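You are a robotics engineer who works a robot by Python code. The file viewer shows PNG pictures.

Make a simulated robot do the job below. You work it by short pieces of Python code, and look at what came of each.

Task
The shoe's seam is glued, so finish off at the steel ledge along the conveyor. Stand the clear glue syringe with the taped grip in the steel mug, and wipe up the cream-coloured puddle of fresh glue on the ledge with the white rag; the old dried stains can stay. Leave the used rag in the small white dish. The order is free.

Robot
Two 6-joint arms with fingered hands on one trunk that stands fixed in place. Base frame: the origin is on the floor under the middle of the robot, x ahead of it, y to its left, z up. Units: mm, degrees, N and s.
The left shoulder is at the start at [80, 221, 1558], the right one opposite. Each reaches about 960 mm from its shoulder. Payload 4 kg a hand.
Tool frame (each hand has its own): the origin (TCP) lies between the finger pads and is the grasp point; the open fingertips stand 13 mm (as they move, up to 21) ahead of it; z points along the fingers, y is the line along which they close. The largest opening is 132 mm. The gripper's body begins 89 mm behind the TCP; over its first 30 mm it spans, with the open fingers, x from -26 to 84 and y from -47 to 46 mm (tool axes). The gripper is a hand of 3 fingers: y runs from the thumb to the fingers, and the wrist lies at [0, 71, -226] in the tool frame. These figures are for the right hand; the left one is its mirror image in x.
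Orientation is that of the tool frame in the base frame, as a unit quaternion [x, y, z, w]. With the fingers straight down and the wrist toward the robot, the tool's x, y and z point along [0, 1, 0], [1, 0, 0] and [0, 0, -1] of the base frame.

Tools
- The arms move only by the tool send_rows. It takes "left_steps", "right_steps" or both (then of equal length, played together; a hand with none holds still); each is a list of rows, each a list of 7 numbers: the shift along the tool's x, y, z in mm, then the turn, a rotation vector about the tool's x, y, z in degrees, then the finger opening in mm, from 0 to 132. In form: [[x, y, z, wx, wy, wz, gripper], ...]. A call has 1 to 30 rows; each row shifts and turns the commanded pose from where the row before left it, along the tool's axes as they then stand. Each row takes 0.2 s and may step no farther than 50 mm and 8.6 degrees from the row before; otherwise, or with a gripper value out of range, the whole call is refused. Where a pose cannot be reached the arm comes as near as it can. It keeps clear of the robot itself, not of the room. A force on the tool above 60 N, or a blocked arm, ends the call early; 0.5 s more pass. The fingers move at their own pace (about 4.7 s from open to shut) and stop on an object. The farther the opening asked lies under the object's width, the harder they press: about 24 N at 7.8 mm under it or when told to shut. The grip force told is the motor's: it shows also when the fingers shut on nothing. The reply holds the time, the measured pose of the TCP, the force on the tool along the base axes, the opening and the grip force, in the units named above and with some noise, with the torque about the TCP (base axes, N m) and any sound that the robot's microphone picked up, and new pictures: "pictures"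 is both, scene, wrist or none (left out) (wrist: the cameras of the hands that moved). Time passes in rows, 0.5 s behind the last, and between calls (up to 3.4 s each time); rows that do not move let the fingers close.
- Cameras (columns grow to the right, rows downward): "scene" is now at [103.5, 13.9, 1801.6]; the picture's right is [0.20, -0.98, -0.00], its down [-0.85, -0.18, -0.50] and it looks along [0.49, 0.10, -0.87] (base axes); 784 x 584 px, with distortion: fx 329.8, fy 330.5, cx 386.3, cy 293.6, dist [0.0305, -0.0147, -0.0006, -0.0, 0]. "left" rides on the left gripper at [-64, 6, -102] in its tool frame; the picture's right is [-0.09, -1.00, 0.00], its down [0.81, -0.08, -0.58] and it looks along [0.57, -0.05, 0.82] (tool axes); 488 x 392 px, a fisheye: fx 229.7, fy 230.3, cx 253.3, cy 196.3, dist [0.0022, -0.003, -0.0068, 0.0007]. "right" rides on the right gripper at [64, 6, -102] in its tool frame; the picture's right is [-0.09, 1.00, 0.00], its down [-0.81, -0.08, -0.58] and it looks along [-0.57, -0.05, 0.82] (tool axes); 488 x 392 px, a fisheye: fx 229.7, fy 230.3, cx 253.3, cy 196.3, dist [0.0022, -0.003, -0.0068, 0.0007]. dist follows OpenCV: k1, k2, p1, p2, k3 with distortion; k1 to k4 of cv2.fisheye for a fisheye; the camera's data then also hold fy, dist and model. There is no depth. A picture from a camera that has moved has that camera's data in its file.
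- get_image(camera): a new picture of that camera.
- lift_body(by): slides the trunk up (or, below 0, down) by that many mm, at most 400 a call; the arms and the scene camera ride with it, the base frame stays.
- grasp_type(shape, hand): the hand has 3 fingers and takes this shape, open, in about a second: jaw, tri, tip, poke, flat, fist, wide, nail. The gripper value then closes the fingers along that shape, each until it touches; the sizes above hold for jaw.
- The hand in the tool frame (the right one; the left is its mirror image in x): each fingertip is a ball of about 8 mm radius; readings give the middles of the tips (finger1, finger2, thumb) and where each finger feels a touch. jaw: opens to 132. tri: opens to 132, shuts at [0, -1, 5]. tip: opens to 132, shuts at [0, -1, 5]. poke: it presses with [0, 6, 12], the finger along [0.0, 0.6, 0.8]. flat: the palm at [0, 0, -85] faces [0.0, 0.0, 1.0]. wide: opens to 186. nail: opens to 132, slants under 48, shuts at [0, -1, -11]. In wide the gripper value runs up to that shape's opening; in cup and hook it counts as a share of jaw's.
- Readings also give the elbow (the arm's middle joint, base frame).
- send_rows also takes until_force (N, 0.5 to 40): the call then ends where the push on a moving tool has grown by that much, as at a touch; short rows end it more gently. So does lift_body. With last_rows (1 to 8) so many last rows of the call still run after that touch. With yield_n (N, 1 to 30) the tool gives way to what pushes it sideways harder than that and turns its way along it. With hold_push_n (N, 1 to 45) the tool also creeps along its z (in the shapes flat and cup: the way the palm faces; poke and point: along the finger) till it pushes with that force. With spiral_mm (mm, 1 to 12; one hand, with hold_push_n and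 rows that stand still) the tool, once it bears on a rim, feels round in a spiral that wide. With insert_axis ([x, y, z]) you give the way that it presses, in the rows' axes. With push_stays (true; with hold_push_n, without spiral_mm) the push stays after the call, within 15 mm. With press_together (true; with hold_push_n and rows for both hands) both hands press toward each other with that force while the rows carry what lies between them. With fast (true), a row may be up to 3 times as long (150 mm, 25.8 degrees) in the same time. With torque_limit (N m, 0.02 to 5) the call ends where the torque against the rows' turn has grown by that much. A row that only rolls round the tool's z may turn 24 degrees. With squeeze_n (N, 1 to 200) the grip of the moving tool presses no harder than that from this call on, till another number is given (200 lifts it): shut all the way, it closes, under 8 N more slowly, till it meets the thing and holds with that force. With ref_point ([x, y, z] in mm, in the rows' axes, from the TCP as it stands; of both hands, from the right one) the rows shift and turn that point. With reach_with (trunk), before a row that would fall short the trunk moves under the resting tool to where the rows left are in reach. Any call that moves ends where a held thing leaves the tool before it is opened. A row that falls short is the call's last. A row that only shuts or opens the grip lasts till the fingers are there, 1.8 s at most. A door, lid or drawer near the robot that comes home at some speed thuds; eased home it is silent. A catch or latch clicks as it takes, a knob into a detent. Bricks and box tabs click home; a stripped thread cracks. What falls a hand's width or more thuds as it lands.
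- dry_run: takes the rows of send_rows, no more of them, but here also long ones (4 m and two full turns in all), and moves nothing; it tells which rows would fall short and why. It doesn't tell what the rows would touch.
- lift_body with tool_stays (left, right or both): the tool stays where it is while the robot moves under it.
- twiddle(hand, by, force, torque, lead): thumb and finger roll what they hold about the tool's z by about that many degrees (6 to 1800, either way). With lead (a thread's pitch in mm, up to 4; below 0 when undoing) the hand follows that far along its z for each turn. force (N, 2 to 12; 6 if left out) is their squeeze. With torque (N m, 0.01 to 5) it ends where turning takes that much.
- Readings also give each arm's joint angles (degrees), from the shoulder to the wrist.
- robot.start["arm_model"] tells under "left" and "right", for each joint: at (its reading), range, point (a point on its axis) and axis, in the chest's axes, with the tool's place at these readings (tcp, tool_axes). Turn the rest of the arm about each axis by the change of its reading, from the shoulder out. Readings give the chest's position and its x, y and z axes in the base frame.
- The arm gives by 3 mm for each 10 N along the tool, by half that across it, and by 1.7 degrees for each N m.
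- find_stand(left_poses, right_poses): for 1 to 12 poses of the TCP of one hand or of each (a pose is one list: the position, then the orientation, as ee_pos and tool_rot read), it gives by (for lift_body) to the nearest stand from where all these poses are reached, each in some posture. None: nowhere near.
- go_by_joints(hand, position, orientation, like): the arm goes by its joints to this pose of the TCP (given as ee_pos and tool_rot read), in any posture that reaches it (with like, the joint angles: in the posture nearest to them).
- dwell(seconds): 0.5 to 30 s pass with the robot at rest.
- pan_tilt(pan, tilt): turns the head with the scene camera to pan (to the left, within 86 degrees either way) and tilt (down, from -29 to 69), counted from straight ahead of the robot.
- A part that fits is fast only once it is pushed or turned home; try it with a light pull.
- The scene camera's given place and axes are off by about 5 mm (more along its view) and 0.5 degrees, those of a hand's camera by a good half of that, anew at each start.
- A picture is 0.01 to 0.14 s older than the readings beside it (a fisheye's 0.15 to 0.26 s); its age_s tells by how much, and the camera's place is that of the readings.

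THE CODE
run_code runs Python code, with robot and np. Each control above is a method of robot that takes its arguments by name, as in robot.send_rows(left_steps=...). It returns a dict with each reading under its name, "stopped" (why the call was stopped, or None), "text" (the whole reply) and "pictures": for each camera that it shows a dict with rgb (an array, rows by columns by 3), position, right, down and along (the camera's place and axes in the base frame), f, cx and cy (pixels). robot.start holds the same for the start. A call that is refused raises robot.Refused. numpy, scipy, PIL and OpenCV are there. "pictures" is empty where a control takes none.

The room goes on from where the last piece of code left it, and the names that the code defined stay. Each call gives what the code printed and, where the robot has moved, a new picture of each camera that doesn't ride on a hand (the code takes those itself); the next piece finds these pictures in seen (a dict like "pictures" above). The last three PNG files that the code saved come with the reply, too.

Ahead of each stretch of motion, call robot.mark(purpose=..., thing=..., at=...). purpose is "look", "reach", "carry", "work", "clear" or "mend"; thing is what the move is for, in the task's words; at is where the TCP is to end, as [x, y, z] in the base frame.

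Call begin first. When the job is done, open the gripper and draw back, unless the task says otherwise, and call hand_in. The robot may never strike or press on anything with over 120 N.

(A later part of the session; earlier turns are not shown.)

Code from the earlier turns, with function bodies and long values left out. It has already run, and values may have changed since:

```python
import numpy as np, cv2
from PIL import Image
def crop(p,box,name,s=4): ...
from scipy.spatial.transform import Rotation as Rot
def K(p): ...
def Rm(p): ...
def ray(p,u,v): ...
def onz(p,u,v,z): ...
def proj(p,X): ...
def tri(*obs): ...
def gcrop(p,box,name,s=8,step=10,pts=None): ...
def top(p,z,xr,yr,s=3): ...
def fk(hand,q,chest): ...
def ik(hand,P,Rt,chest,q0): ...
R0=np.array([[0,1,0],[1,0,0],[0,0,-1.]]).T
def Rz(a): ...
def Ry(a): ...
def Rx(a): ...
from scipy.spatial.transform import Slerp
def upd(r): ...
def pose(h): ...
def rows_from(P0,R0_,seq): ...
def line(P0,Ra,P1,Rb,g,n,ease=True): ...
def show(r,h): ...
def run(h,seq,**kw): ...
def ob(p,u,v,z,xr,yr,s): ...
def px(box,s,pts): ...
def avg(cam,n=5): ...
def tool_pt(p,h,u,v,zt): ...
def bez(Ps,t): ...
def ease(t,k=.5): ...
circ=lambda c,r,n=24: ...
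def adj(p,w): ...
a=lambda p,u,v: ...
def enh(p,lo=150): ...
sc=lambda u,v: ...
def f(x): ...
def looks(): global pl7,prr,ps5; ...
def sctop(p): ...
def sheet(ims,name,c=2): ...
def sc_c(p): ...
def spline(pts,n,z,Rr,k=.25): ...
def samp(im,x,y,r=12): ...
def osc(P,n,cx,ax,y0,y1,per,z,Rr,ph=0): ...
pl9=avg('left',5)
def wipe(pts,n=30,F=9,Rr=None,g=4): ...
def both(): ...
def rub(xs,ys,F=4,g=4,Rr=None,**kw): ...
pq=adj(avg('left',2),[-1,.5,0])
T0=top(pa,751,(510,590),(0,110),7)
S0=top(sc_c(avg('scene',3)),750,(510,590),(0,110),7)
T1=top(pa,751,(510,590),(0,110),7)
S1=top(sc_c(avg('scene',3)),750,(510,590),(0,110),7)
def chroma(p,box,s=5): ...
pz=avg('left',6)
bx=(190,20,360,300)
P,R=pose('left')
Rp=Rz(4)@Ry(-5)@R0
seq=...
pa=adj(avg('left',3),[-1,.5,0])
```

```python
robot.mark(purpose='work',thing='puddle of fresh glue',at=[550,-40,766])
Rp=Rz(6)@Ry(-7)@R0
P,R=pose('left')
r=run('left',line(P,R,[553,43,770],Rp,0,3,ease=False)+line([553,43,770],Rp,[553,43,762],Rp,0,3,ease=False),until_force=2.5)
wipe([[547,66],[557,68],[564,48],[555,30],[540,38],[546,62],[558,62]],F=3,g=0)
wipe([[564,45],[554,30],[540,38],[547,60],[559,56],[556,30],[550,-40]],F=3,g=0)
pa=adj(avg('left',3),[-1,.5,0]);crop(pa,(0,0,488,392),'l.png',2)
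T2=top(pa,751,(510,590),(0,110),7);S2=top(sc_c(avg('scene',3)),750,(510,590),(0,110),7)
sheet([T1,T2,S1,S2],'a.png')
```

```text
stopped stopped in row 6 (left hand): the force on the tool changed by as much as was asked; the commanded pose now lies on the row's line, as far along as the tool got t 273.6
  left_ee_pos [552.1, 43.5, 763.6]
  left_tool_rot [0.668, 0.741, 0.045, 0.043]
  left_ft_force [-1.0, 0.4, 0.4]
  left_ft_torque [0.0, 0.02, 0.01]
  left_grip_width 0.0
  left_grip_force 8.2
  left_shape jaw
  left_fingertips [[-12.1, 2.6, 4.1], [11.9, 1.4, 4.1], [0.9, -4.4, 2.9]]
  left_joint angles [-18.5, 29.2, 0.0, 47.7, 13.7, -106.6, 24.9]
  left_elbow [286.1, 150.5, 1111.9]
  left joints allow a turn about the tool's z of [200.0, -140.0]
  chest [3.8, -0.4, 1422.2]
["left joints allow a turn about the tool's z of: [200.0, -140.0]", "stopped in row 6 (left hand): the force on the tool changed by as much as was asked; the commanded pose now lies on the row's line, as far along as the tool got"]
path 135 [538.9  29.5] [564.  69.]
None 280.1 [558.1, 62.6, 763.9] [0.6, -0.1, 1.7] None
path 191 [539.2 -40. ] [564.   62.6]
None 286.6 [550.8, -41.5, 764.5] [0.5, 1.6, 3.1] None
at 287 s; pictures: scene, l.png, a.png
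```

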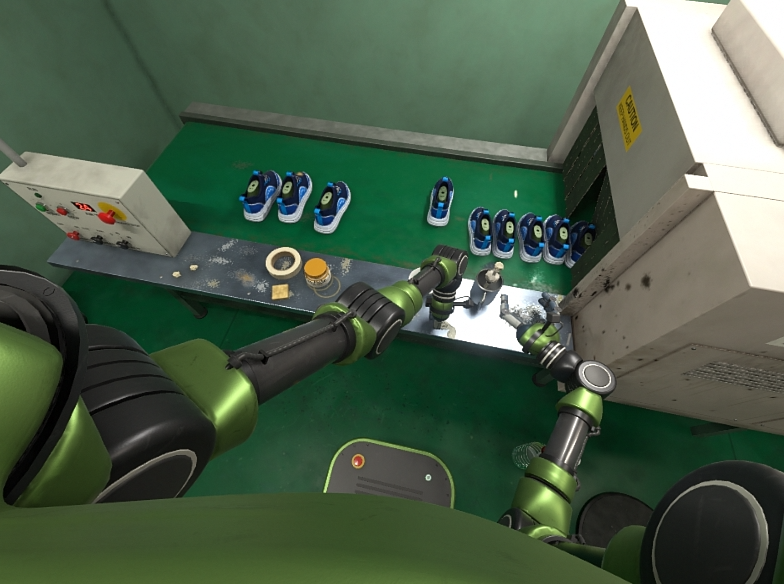

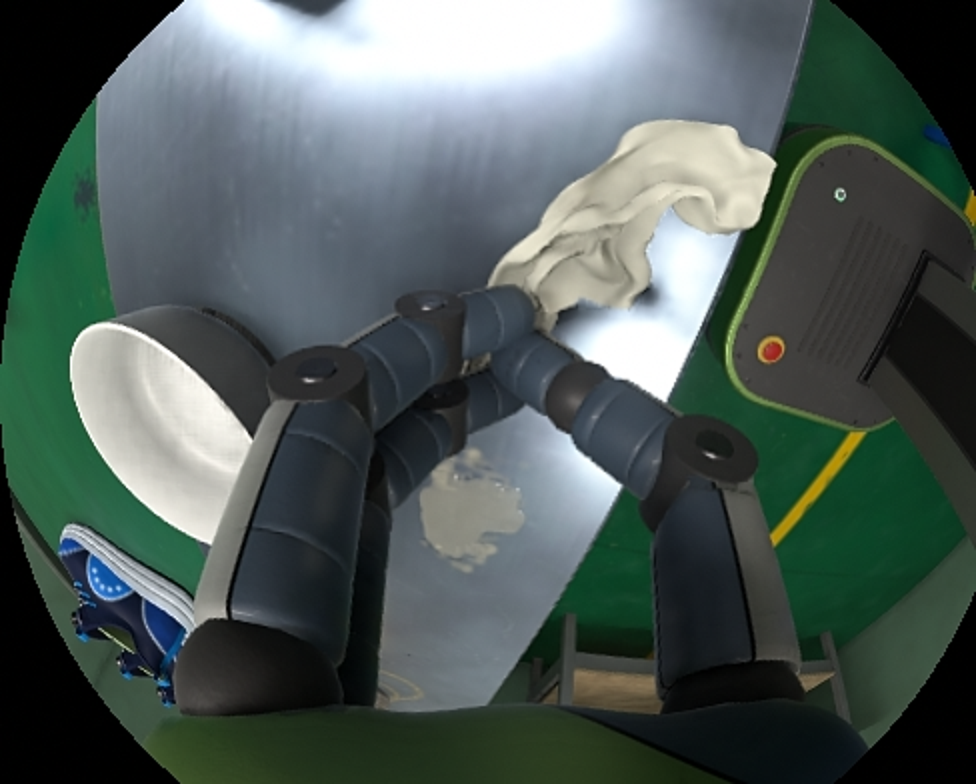

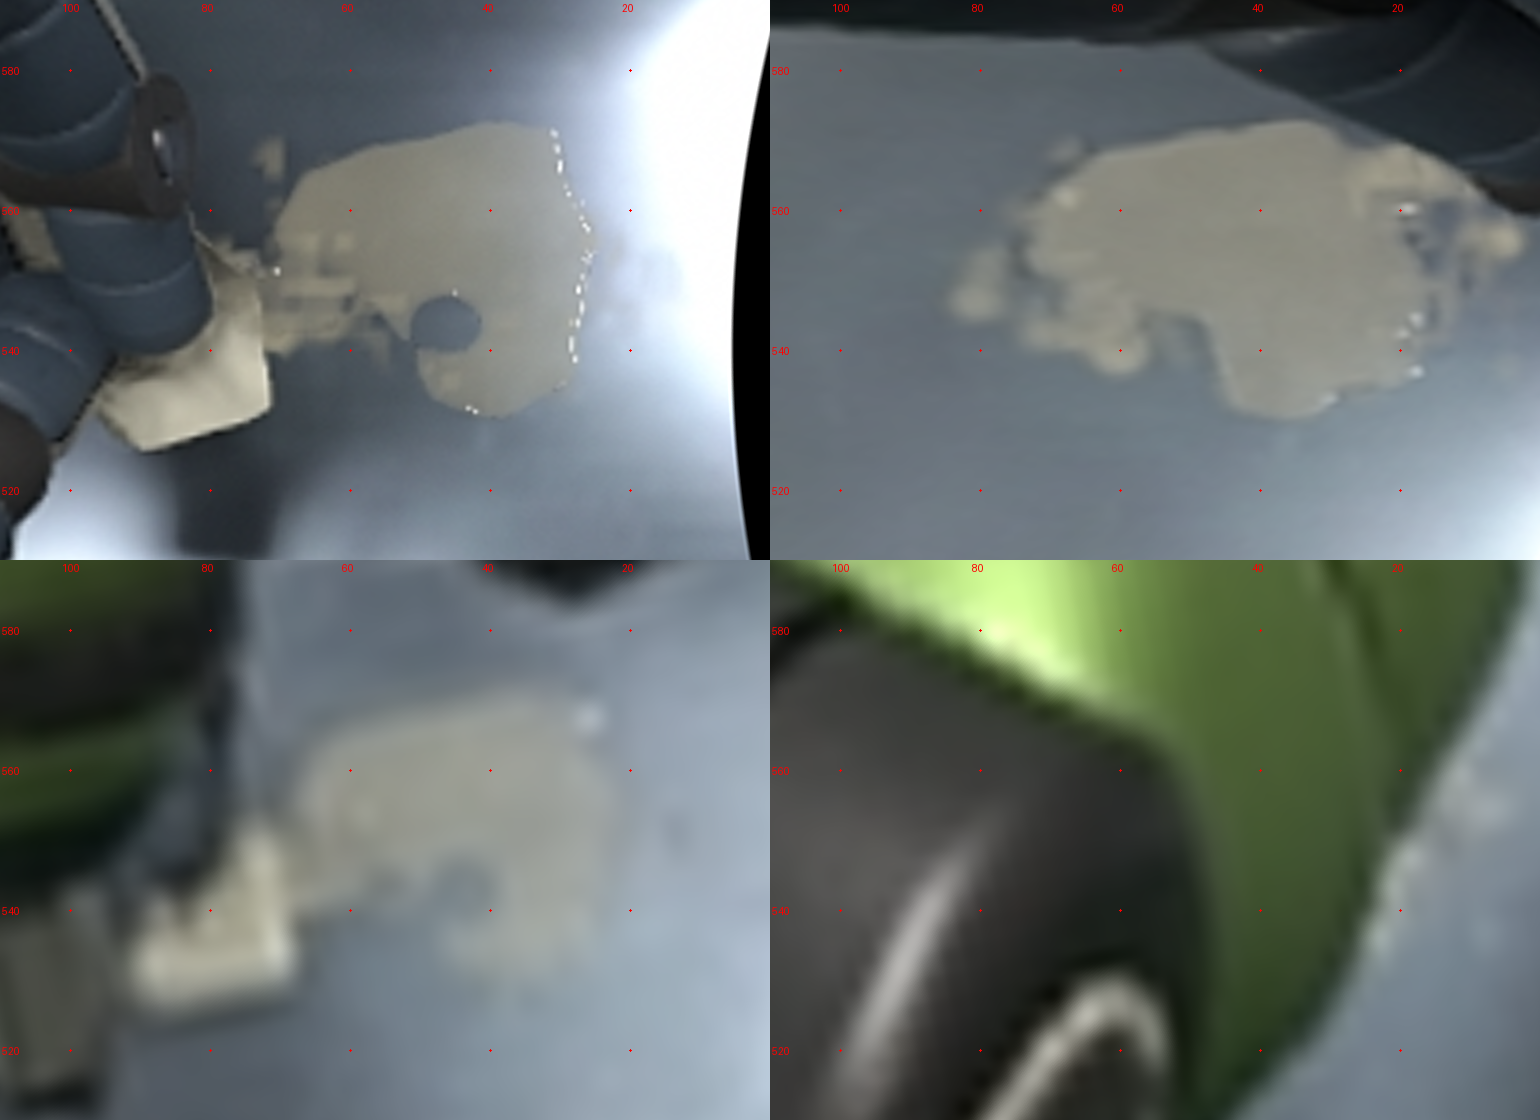

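```python
sheet([top(pa,755,(470,610),(-140,100),5),top(sc_c(avg('scene',3)),755,(470,610),(-140,100),5)],'a.png',1)
```

```text
at 287 s; pictures: a.png
```

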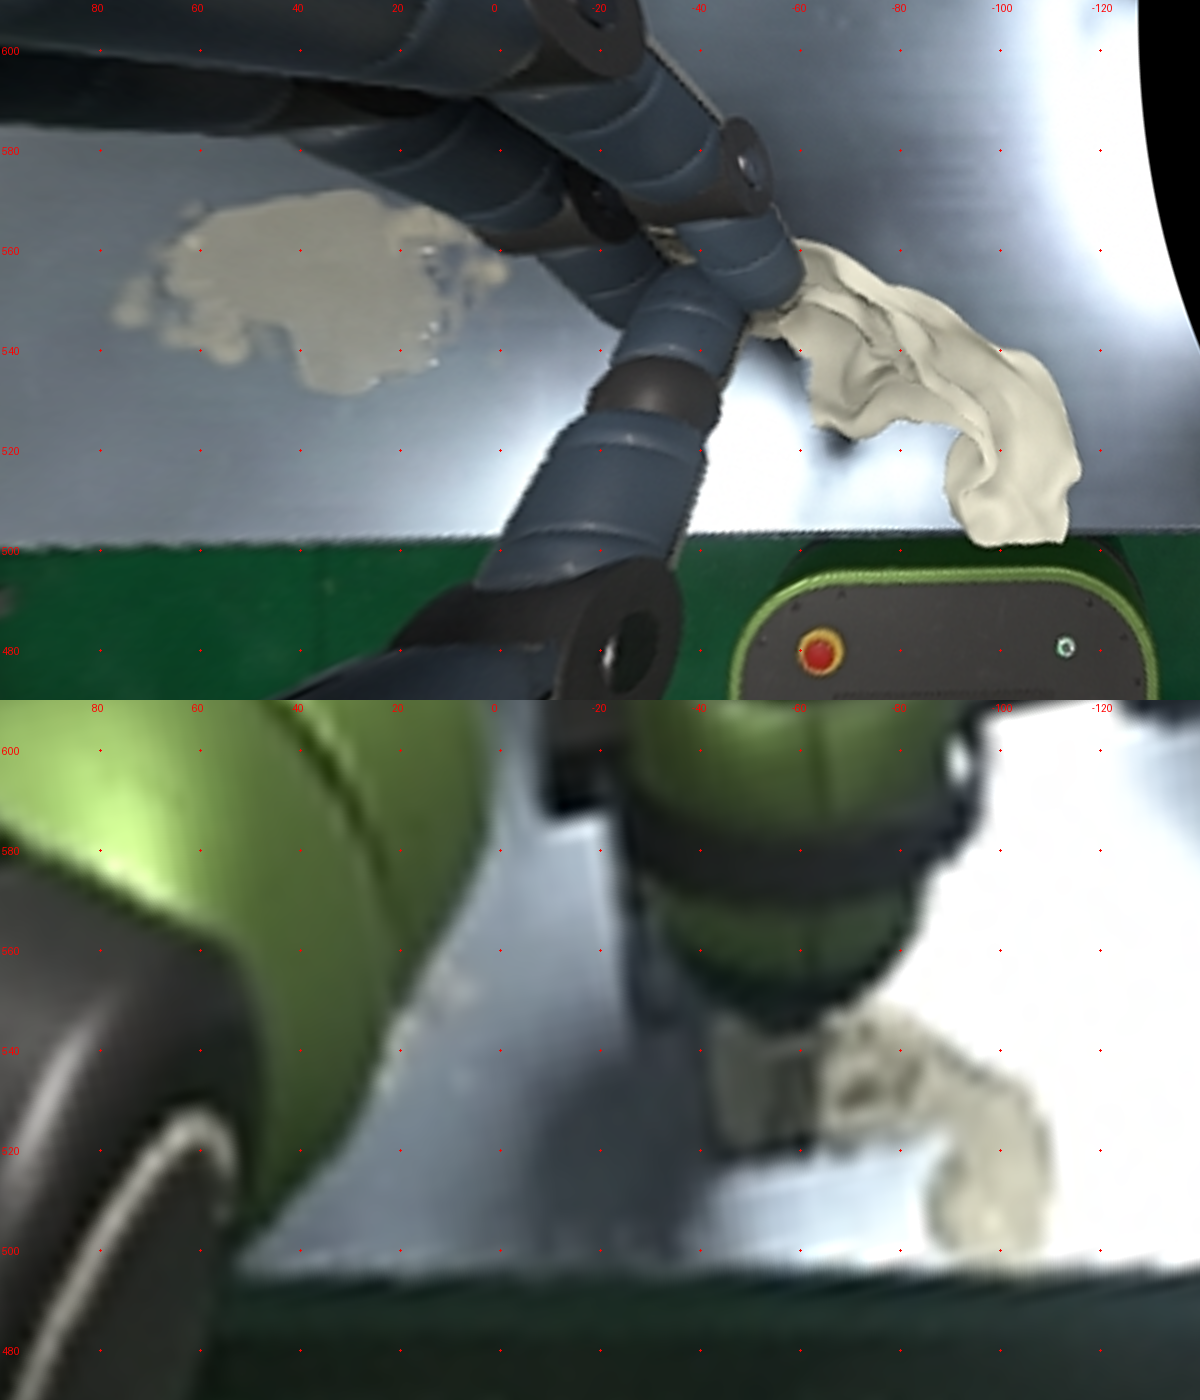

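```python
robot.mark(purpose='mend',thing='white rag',at=[552,-50,765])
Rp=Rz(6)@Ry(-6)@R0
P,R=pose('left')
G=np.array([552,-50,765.5])
seq=[(P+[0,-1,8],R,0),(P+[0,-4,12],Rp,30),(G+[0,0,11],Rp,30),(G+[0,0,8],Rp,30),(G+[0,0,4],Rp,30),(G+[0,0,1],Rp,30)]
r=run('left',seq)
if r is not None:
    pb=robot.get_image(camera='left')['pictures']['left'];gcrop(pb,(180,40,400,260),'r.png',4)
    P,R=pose('left')
    r=run('left',[(P,R,30),(P,R,0),(P,R,0)],hold_push_n=1.5,squeeze_n=8)
    P,R=pose('left')
    r=run('left',line(P,R,P+[0,6,25],R,0,4))
    pa=adj(avg('left',3),[-1,.5,0]);crop(pa,(0,0,488,392),'l.png',2)
    gcrop(avg('right',3),(30,170,230,370),'a.png',5)
```

```text
stopped None t 288.4
  left_ee_pos [552.8, -50.9, 766.9]
  left_tool_rot [0.67, 0.741, 0.036, 0.035]
  left_ft_force [-1.8, 0.8, 5.9]
  left_ft_torque [0.01, 0.12, -0.05]
  left_grip_width 30.8
  left_grip_force 0.1
  left_shape jaw
  left_fingertips [[-11.7, 22.7, 4.9], [11.8, 23.1, 5.4], [-0.6, -23.3, 3.0]]
  left_touch [None, None, [1.1, -25.0, 14.3]]
  left_joint angles [-27.1, 45.8, 0.0, 17.1, 17.9, -92.4, 28.9]
  left_elbow [343.1, 85.1, 1188.0]
  left joints allow a turn about the tool's z of [0.0, -130.0]
  chest [3.2, -0.6, 1422.3]
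["left joints allow a turn about the tool's z of: [0.0, -130.0]"]
stopped None t 291.4
  left_ee_pos [553.7, -51.3, 765.3]
  left_tool_rot [0.669, 0.742, 0.037, 0.035]
  left_ft_force [0.4, -0.4, 0.4]
  left_mean force [-0.15, -0.04, 1.59]
  left_ft_torque [-0.01, 0.01, 0.0]
  left_grip_width 0.0
  left_grip_force 7.8
  left_shape jaw
  left_fingertips [[-11.6, 4.3, 4.9], [11.5, 2.5, 6.1], [0.3, -2.2, 3.8]]
  left_joint angles [-27.1, 44.9, 0.0, 19.0, 17.9, -93.1, 29.2]
  left_elbow [337.0, 87.0, 1184.3]
  left joints allow a turn about the tool's z of [0.0, -130.0]
  chest [3.9, -0.8, 1422.2]
["left joints allow a turn about the tool's z of: [0.0, -130.0]"]
stopped None t 292.7
  left_ee_pos [552.4, -43.1, 791.2]
  left_tool_rot [0.669, 0.742, 0.037, 0.035]
  left_ft_force [0.3, -0.7, 0.8]
  left_ft_torque [0.02, 0.0, 0.04]
  left_grip_width 0.0
  left_grip_force 2.8
  left_shape jaw
  left_fingertips [[-11.6, 4.3, 4.9], [11.8, 4.4, 4.4], [-0.3, -4.3, 4.0]]
  left_joint angles [-26.5, 37.0, 0.0, 38.5, 18.2, -104.3, 32.3]
  left_elbow [308.4, 105.6, 1148.6]
  left joints allow a turn about the tool's z of [210.0, -130.0]
  chest [3.8, -0.6, 1422.2]
["left joints allow a turn about the tool's z of: [210.0, -130.0]"]
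at 293 s; pictures: scene, r.png, l.png, a.png
```

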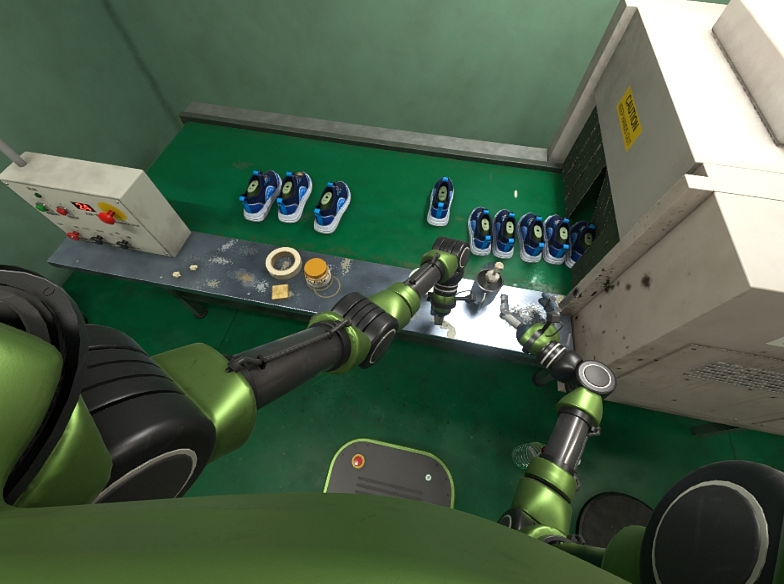

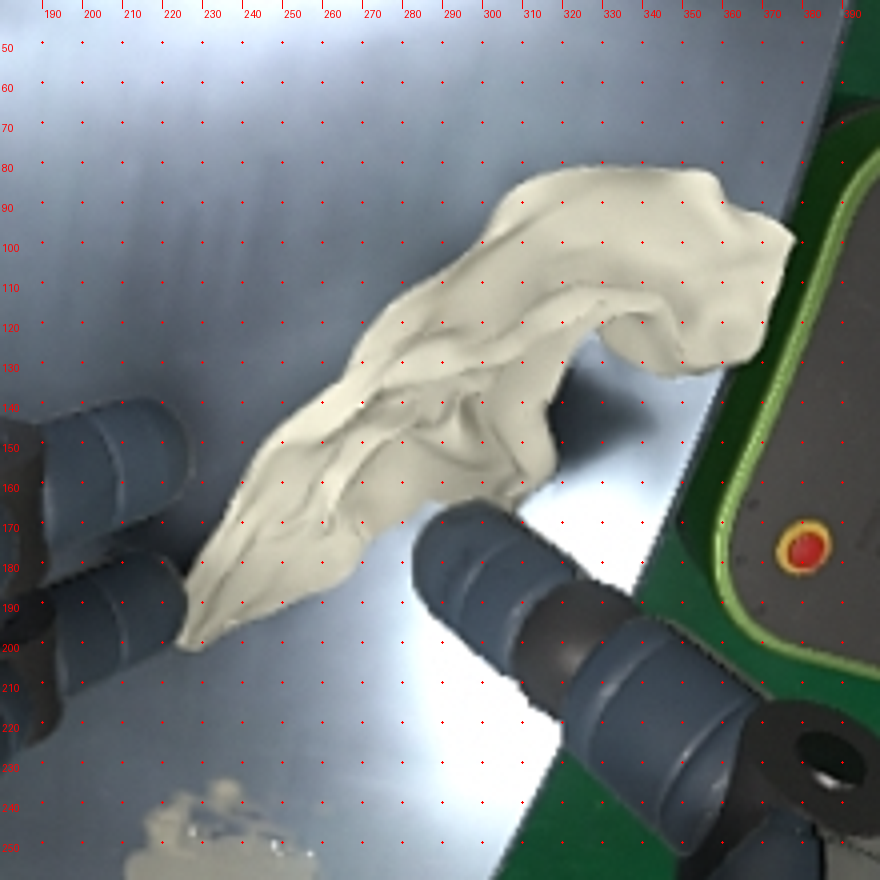

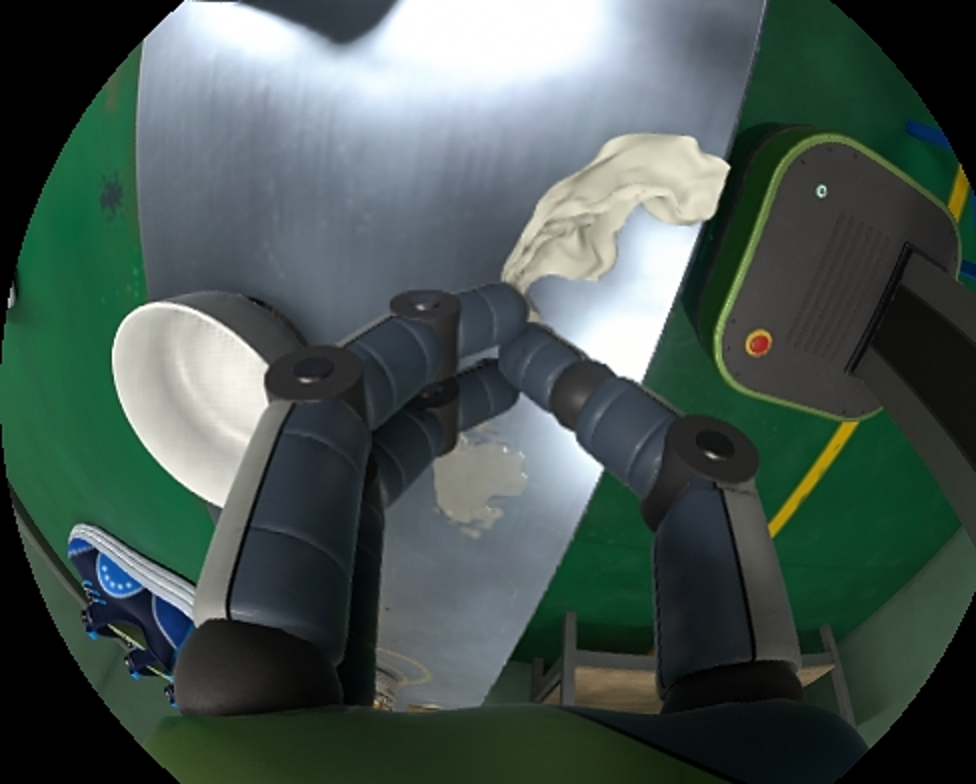

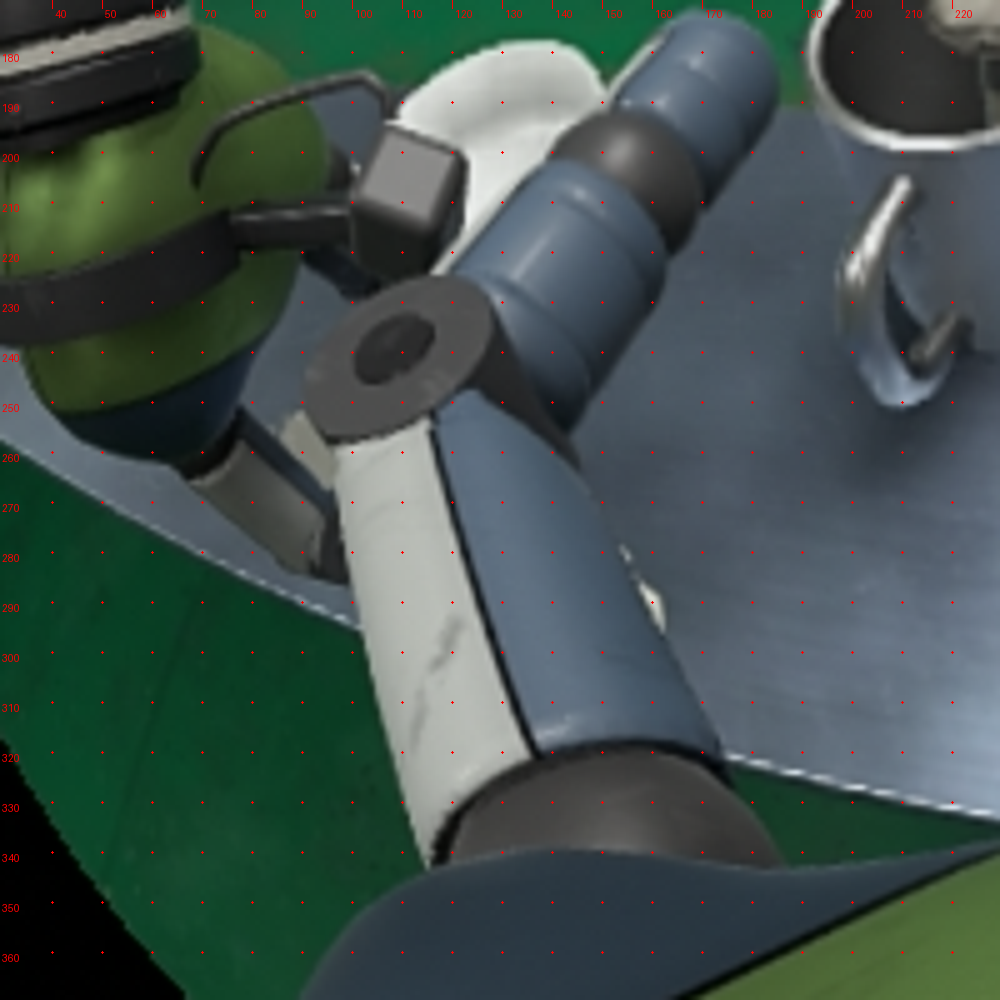

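```python
robot.mark(purpose='mend',thing='white rag',at=[535,-74,765])
Ta=top(pa,754,(470,610),(-140,20),5)
Rp=Rz(42)@Ry(-1.5)@R0
P,R=pose('left')
G=np.array([535,-74,771])
sl=Slerp([0,1],Rot.from_matrix([R,Rp]));n=7
seq=[(bez([P,[540,-65,791],G+[0,0,16],G],ease(i/n,.3)),sl(min(1,i/6)).as_matrix(),44) for i in range(1,n+1)]
r=run('left',seq)
if r is not None:
    pb=adj(robot.get_image(camera='left')['pictures']['left'],[-1,.5,0]);crop(pb,(0,0,488,392),'l.png',2)
    sheet([Ta,top(pb,754,(470,610),(-140,20),5)],'a.png')
```

```text
stopped None t 295.2
  left_ee_pos [534.4, -74.5, 769.9]
  left_tool_rot [0.408, 0.913, 0.012, 0.003]
  left_ft_force [0.2, 0.6, 0.9]
  left_ft_torque [-0.03, 0.0, -0.02]
  left_grip_width 43.0
  left_grip_force 0.1
  left_shape jaw
  left_fingertips [[-12.0, 28.5, 5.0], [11.7, 29.9, 4.9], [-0.4, -31.2, 4.2]]
  left_joint angles [-26.6, 34.6, 0.0, 38.5, 35.3, -89.5, 62.9]
  left_elbow [296.9, 111.3, 1135.7]
  left joints allow a turn about the tool's z of [20.0, -100.0]
  chest [3.9, -0.8, 1422.2]
["left joints allow a turn about the tool's z of: [20.0, -100.0]"]
at 295 s; pictures: scene, l.png, a.png
```

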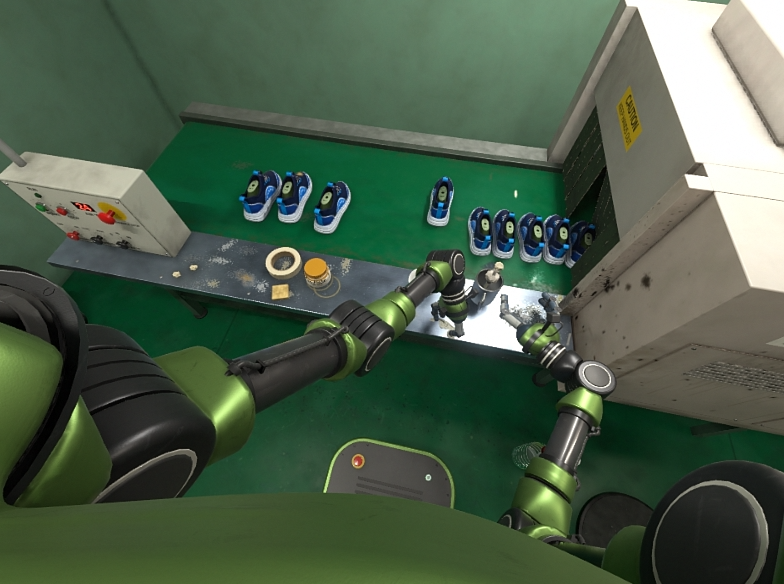

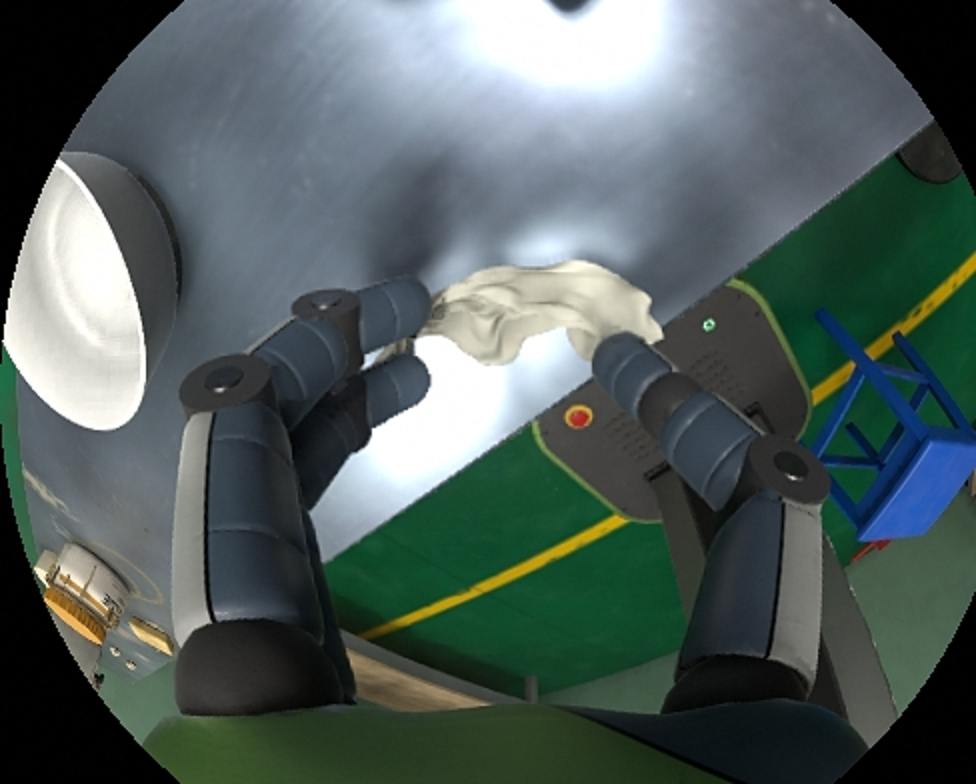

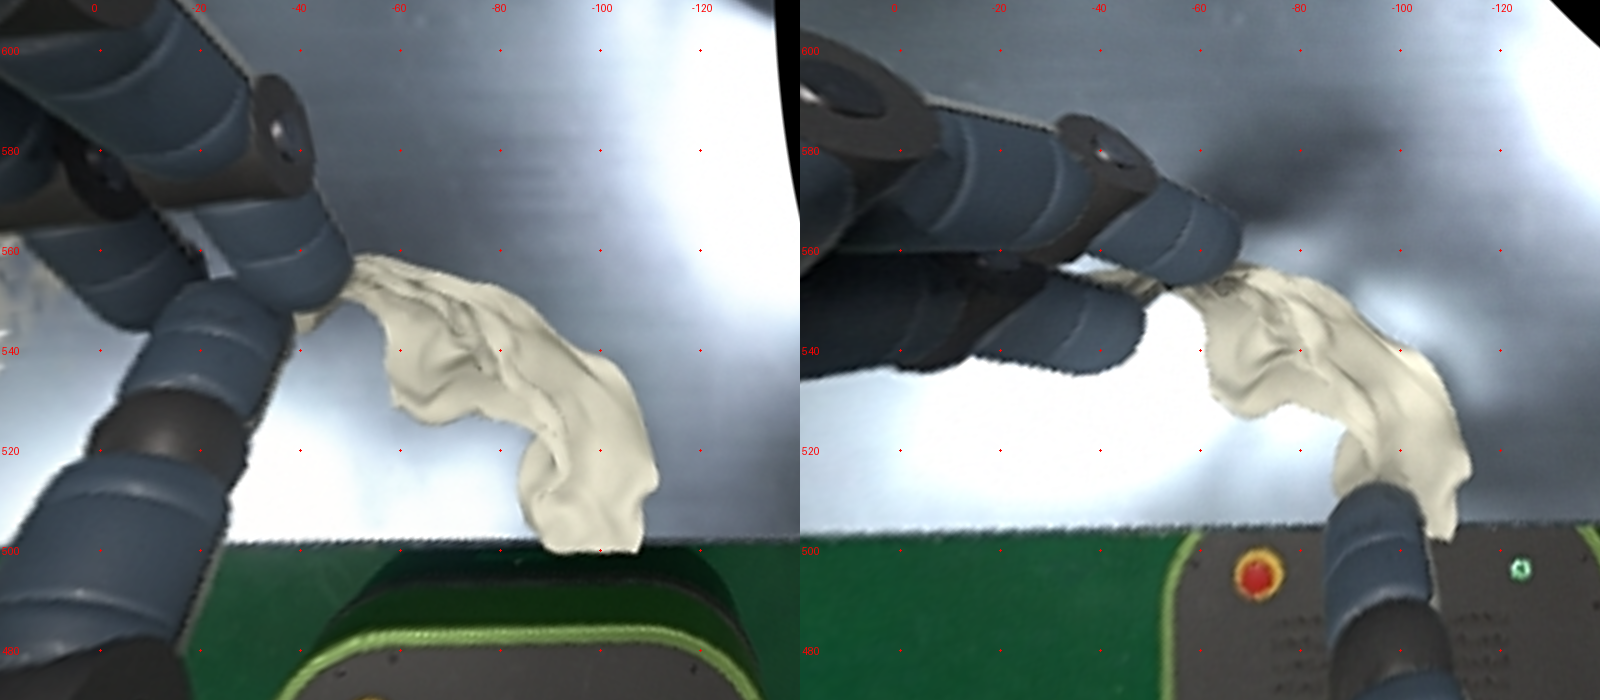

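```python
P,R=pose('left')
G=P+R@[-8,-1,0]
robot.mark(purpose='mend',thing='white rag',at=[float(G[0]),float(G[1]),765])
r=run('left',[(G+[0,0,0],Rp,44),(G+[0,0,-3],Rp,44),(G+[0,0,-6],Rp,44),(G+[0,0,-9],Rp,44)],until_force=2.5)
P,R=pose('left')
r=run('left',[(P,R,44),(P,R,0),(P,R,0)],hold_push_n=2,squeeze_n=14)
pb=robot.get_image(camera='left')['pictures']['left'];gcrop(pb,(170,80,370,260),'r.png',5)
P,R=pose('left')
r=run('left',line(P,R,P+[8,10,28],R,0,4))
pa=adj(avg('left',3),[-1,.5,0]);crop(pa,(0,0,488,392),'l.png',2)
gcrop(avg('scene',3),(400,280,490,360),'a.png',10)
```

```text
stopped stopped in row 4 (left hand): the force on the tool changed by as much as was asked; the commanded pose now lies on the row's line, as far along as the tool got t 296.8
  left_ee_pos [539.3, -82.3, 766.5]
  left_tool_rot [0.409, 0.913, 0.011, 0.009]
  left_ft_force [-0.3, 0.5, 1.3]
  left_ft_torque [-0.03, 0.04, 0.02]
  left_grip_width 43.5
  left_grip_force 0.1
  left_shape jaw
  left_fingertips [[-12.0, 28.5, 5.0], [11.7, 29.9, 4.9], [-0.4, -31.2, 4.2]]
  left_joint angles [-27.0, 37.2, 0.0, 32.9, 35.6, -86.4, 61.1]
  left_elbow [307.6, 104.5, 1147.8]
  left joints allow a turn about the tool's z of [10.0, -100.0]
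  chest [3.2, -2.4, 1422.0]
["left joints allow a turn about the tool's z of: [10.0, -100.0]", "stopped in row 4 (left hand): the force on the tool changed by as much as was asked; the commanded pose now lies on the row's line, as far along as the tool got"]
stopped None t 299.5
  left_ee_pos [539.3, -82.0, 766.7]
  left_tool_rot [0.409, 0.913, 0.011, 0.01]
  left_ft_force [-0.7, 0.3, 0.9]
  left_mean force [-0.23, -0.48, 2.21]
  left_ft_torque [-0.04, 0.03, -0.01]
  left_grip_width 0.1
  left_grip_force 14.1
  left_shape jaw
  left_fingertips [[-12.5, 3.6, 6.1], [11.8, 2.1, 6.4], [-0.2, -7.0, 5.2]]
  left_joint angles [-27.0, 37.0, 0.0, 33.3, 35.6, -86.5, 61.1]
  left_elbow [306.5, 103.4, 1145.9]
  left joints allow a turn about the tool's z of [10.0, -100.0]
  chest [3.0, -2.5, 1422.0]
["left joints allow a turn about the tool's z of: [10.0, -100.0]"]
stopped None t 301.0
  left_ee_pos [546.1, -70.8, 794.0]
  left_tool_rot [0.409, 0.913, 0.012, 0.01]
  left_ft_force [-0.4, -0.1, 0.2]
  left_ft_torque [0.01, 0.0, -0.01]
  left_grip_width 0.1
  left_grip_force 14.4
  left_shape jaw
  left_fingertips [[-12.5, 3.6, 6.1], [11.8, 2.1, 6.4], [-0.2, -7.0, 5.2]]
  left_joint angles [-25.8, 34.0, 0.0, 43.5, 35.2, -93.1, 64.4]
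  left_elbow [294.7, 118.4, 1132.9]
  left joints allow a turn about the tool's z of [30.0, -100.0]
  chest [3.0, -2.3, 1422.0]
["left joints allow a turn about the tool's z of: [30.0, -100.0]"]
at 301 s; pictures: scene, r.png, l.png, a.png
```

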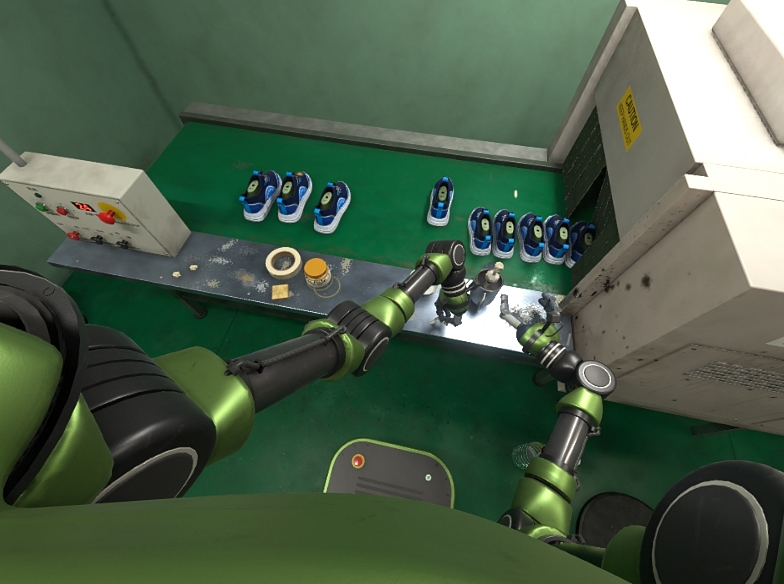

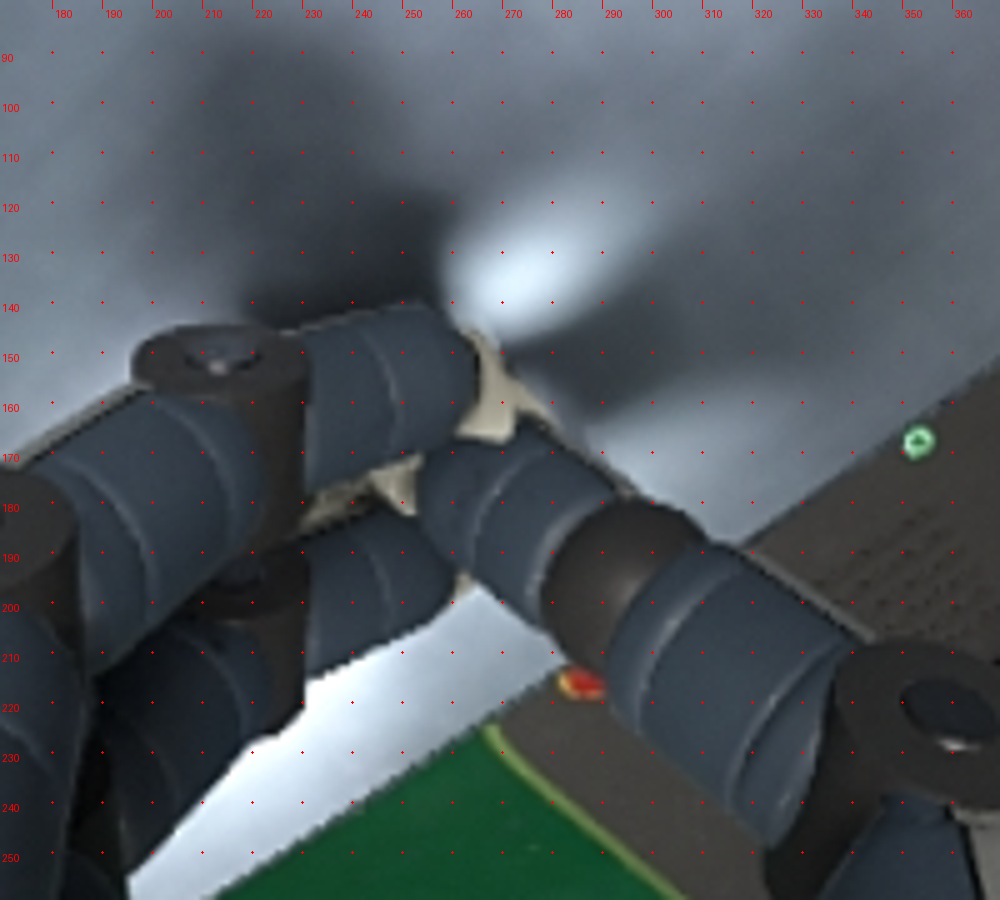

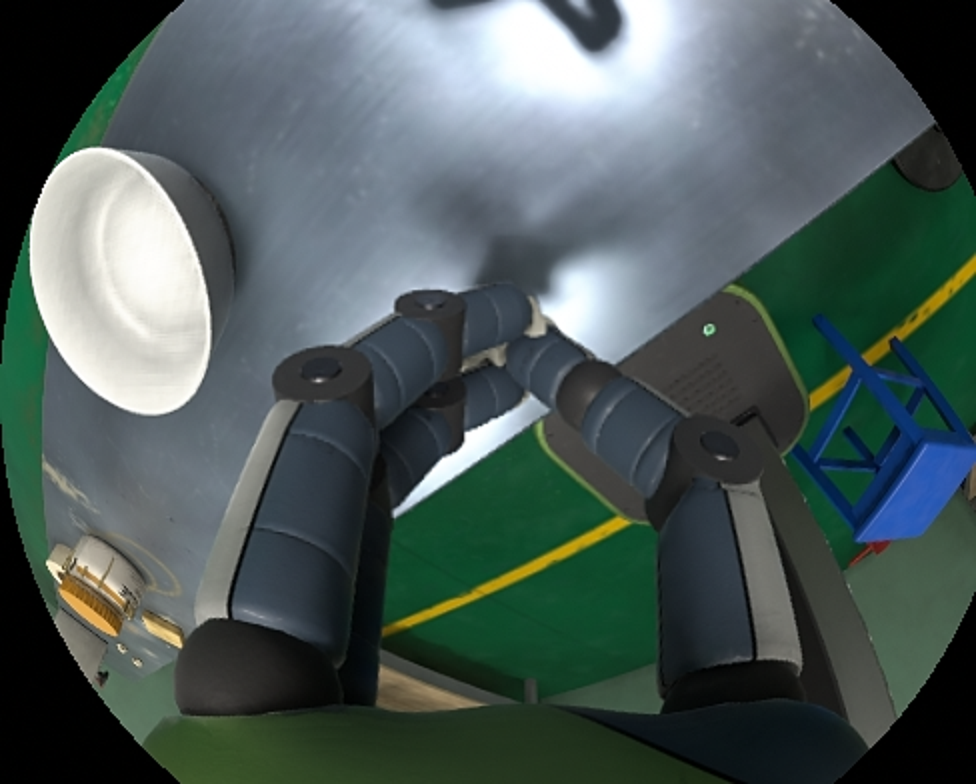

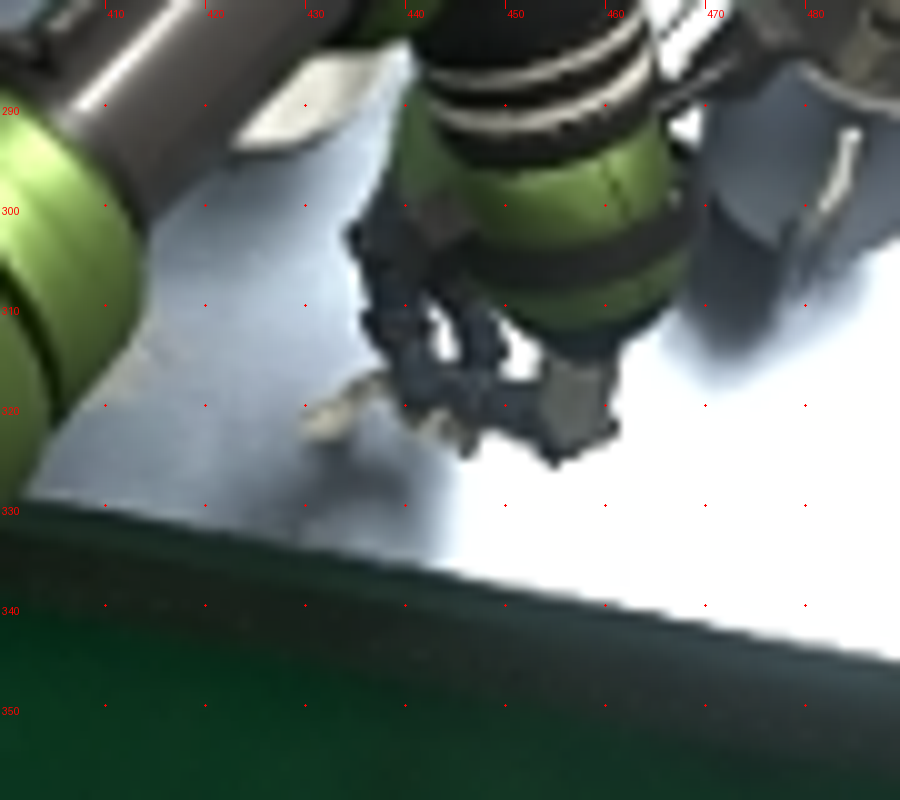

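```python
robot.mark(purpose='work',thing='puddle of fresh glue',at=[551,28,767])
Rp=Rz(30)@Ry(-1.5)@R0
P,R=pose('left');n=8
G=np.array([551,28,767.])
sl=Slerp([0,1],Rot.from_matrix([R,Rp]))
r=run('left',[(bez([P,[550,0,794],G+[0,0,25],G],ease(i/n)),sl(i/n).as_matrix(),0) for i in range(1,n+1)])
sx=avg('scene',3);gcrop(sx,(380,280,490,360),'r.png',10)
r=upd(robot.dwell(seconds=10));print(r['clock'],r.get('left_mean force'),r['left_ee_pos'])
D=both()
P,R=pose('left');n=5
r=run('left',[(bez([P,P+[0,0,16],P+[-4,12,18],[546,62,782]],ease(i/n)),Rp,0) for i in range(1,n+1)])
D+=both()
r=upd(robot.dwell(seconds=3))
D+=both()
sheet(D,'a.png')
```

```text
stopped None t 303.6
  left_ee_pos [552.6, 28.3, 766.3]
  left_tool_rot [0.498, 0.867, 0.012, 0.006]
  left_ft_force [-0.7, -0.2, -0.8]
  left_ft_torque [0.01, -0.02, -0.02]
  left_grip_width 0.1
  left_grip_force 14.5
  left_shape jaw
  left_fingertips [[-12.5, 3.6, 6.1], [11.8, 2.1, 6.4], [-0.2, -7.0, 5.2]]
  left_joint angles [-16.9, 31.9, 0.0, 42.3, 27.7, -101.3, 46.1]
  left_elbow [302.3, 153.8, 1126.4]
  left joints allow a turn about the tool's z of [220.0, -120.0]
  chest [3.0, -2.0, 1422.0]
["left joints allow a turn about the tool's z of: [220.0, -120.0]"]
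313.6 [0.04, -0.08, 0.05] [552.5, 28.3, 766.4]
stopped None t 315.2
  left_ee_pos [544.5, 61.6, 781.8]
  left_tool_rot [0.498, 0.867, 0.012, 0.006]
  left_ft_force [-0.2, 0.5, -0.1]
  left_ft_torque [-0.01, -0.02, 0.0]
  left_grip_width 0.1
  left_grip_force 13.8
  left_shape jaw
  left_fingertips [[-12.5, 3.6, 6.1], [11.8, 2.1, 6.4], [-0.2, -7.0, 5.2]]
  left_joint angles [-13.6, 26.8, 0.0, 53.6, 27.0, -108.2, 46.1]
  left_elbow [275.4, 172.4, 1106.0]
  left joints allow a turn about the tool's z of [220.0, -120.0]
  chest [2.9, -1.9, 1422.0]
["left joints allow a turn about the tool's z of: [220.0, -120.0]"]
at 318 s; pictures: scene, r.png, a.png
```

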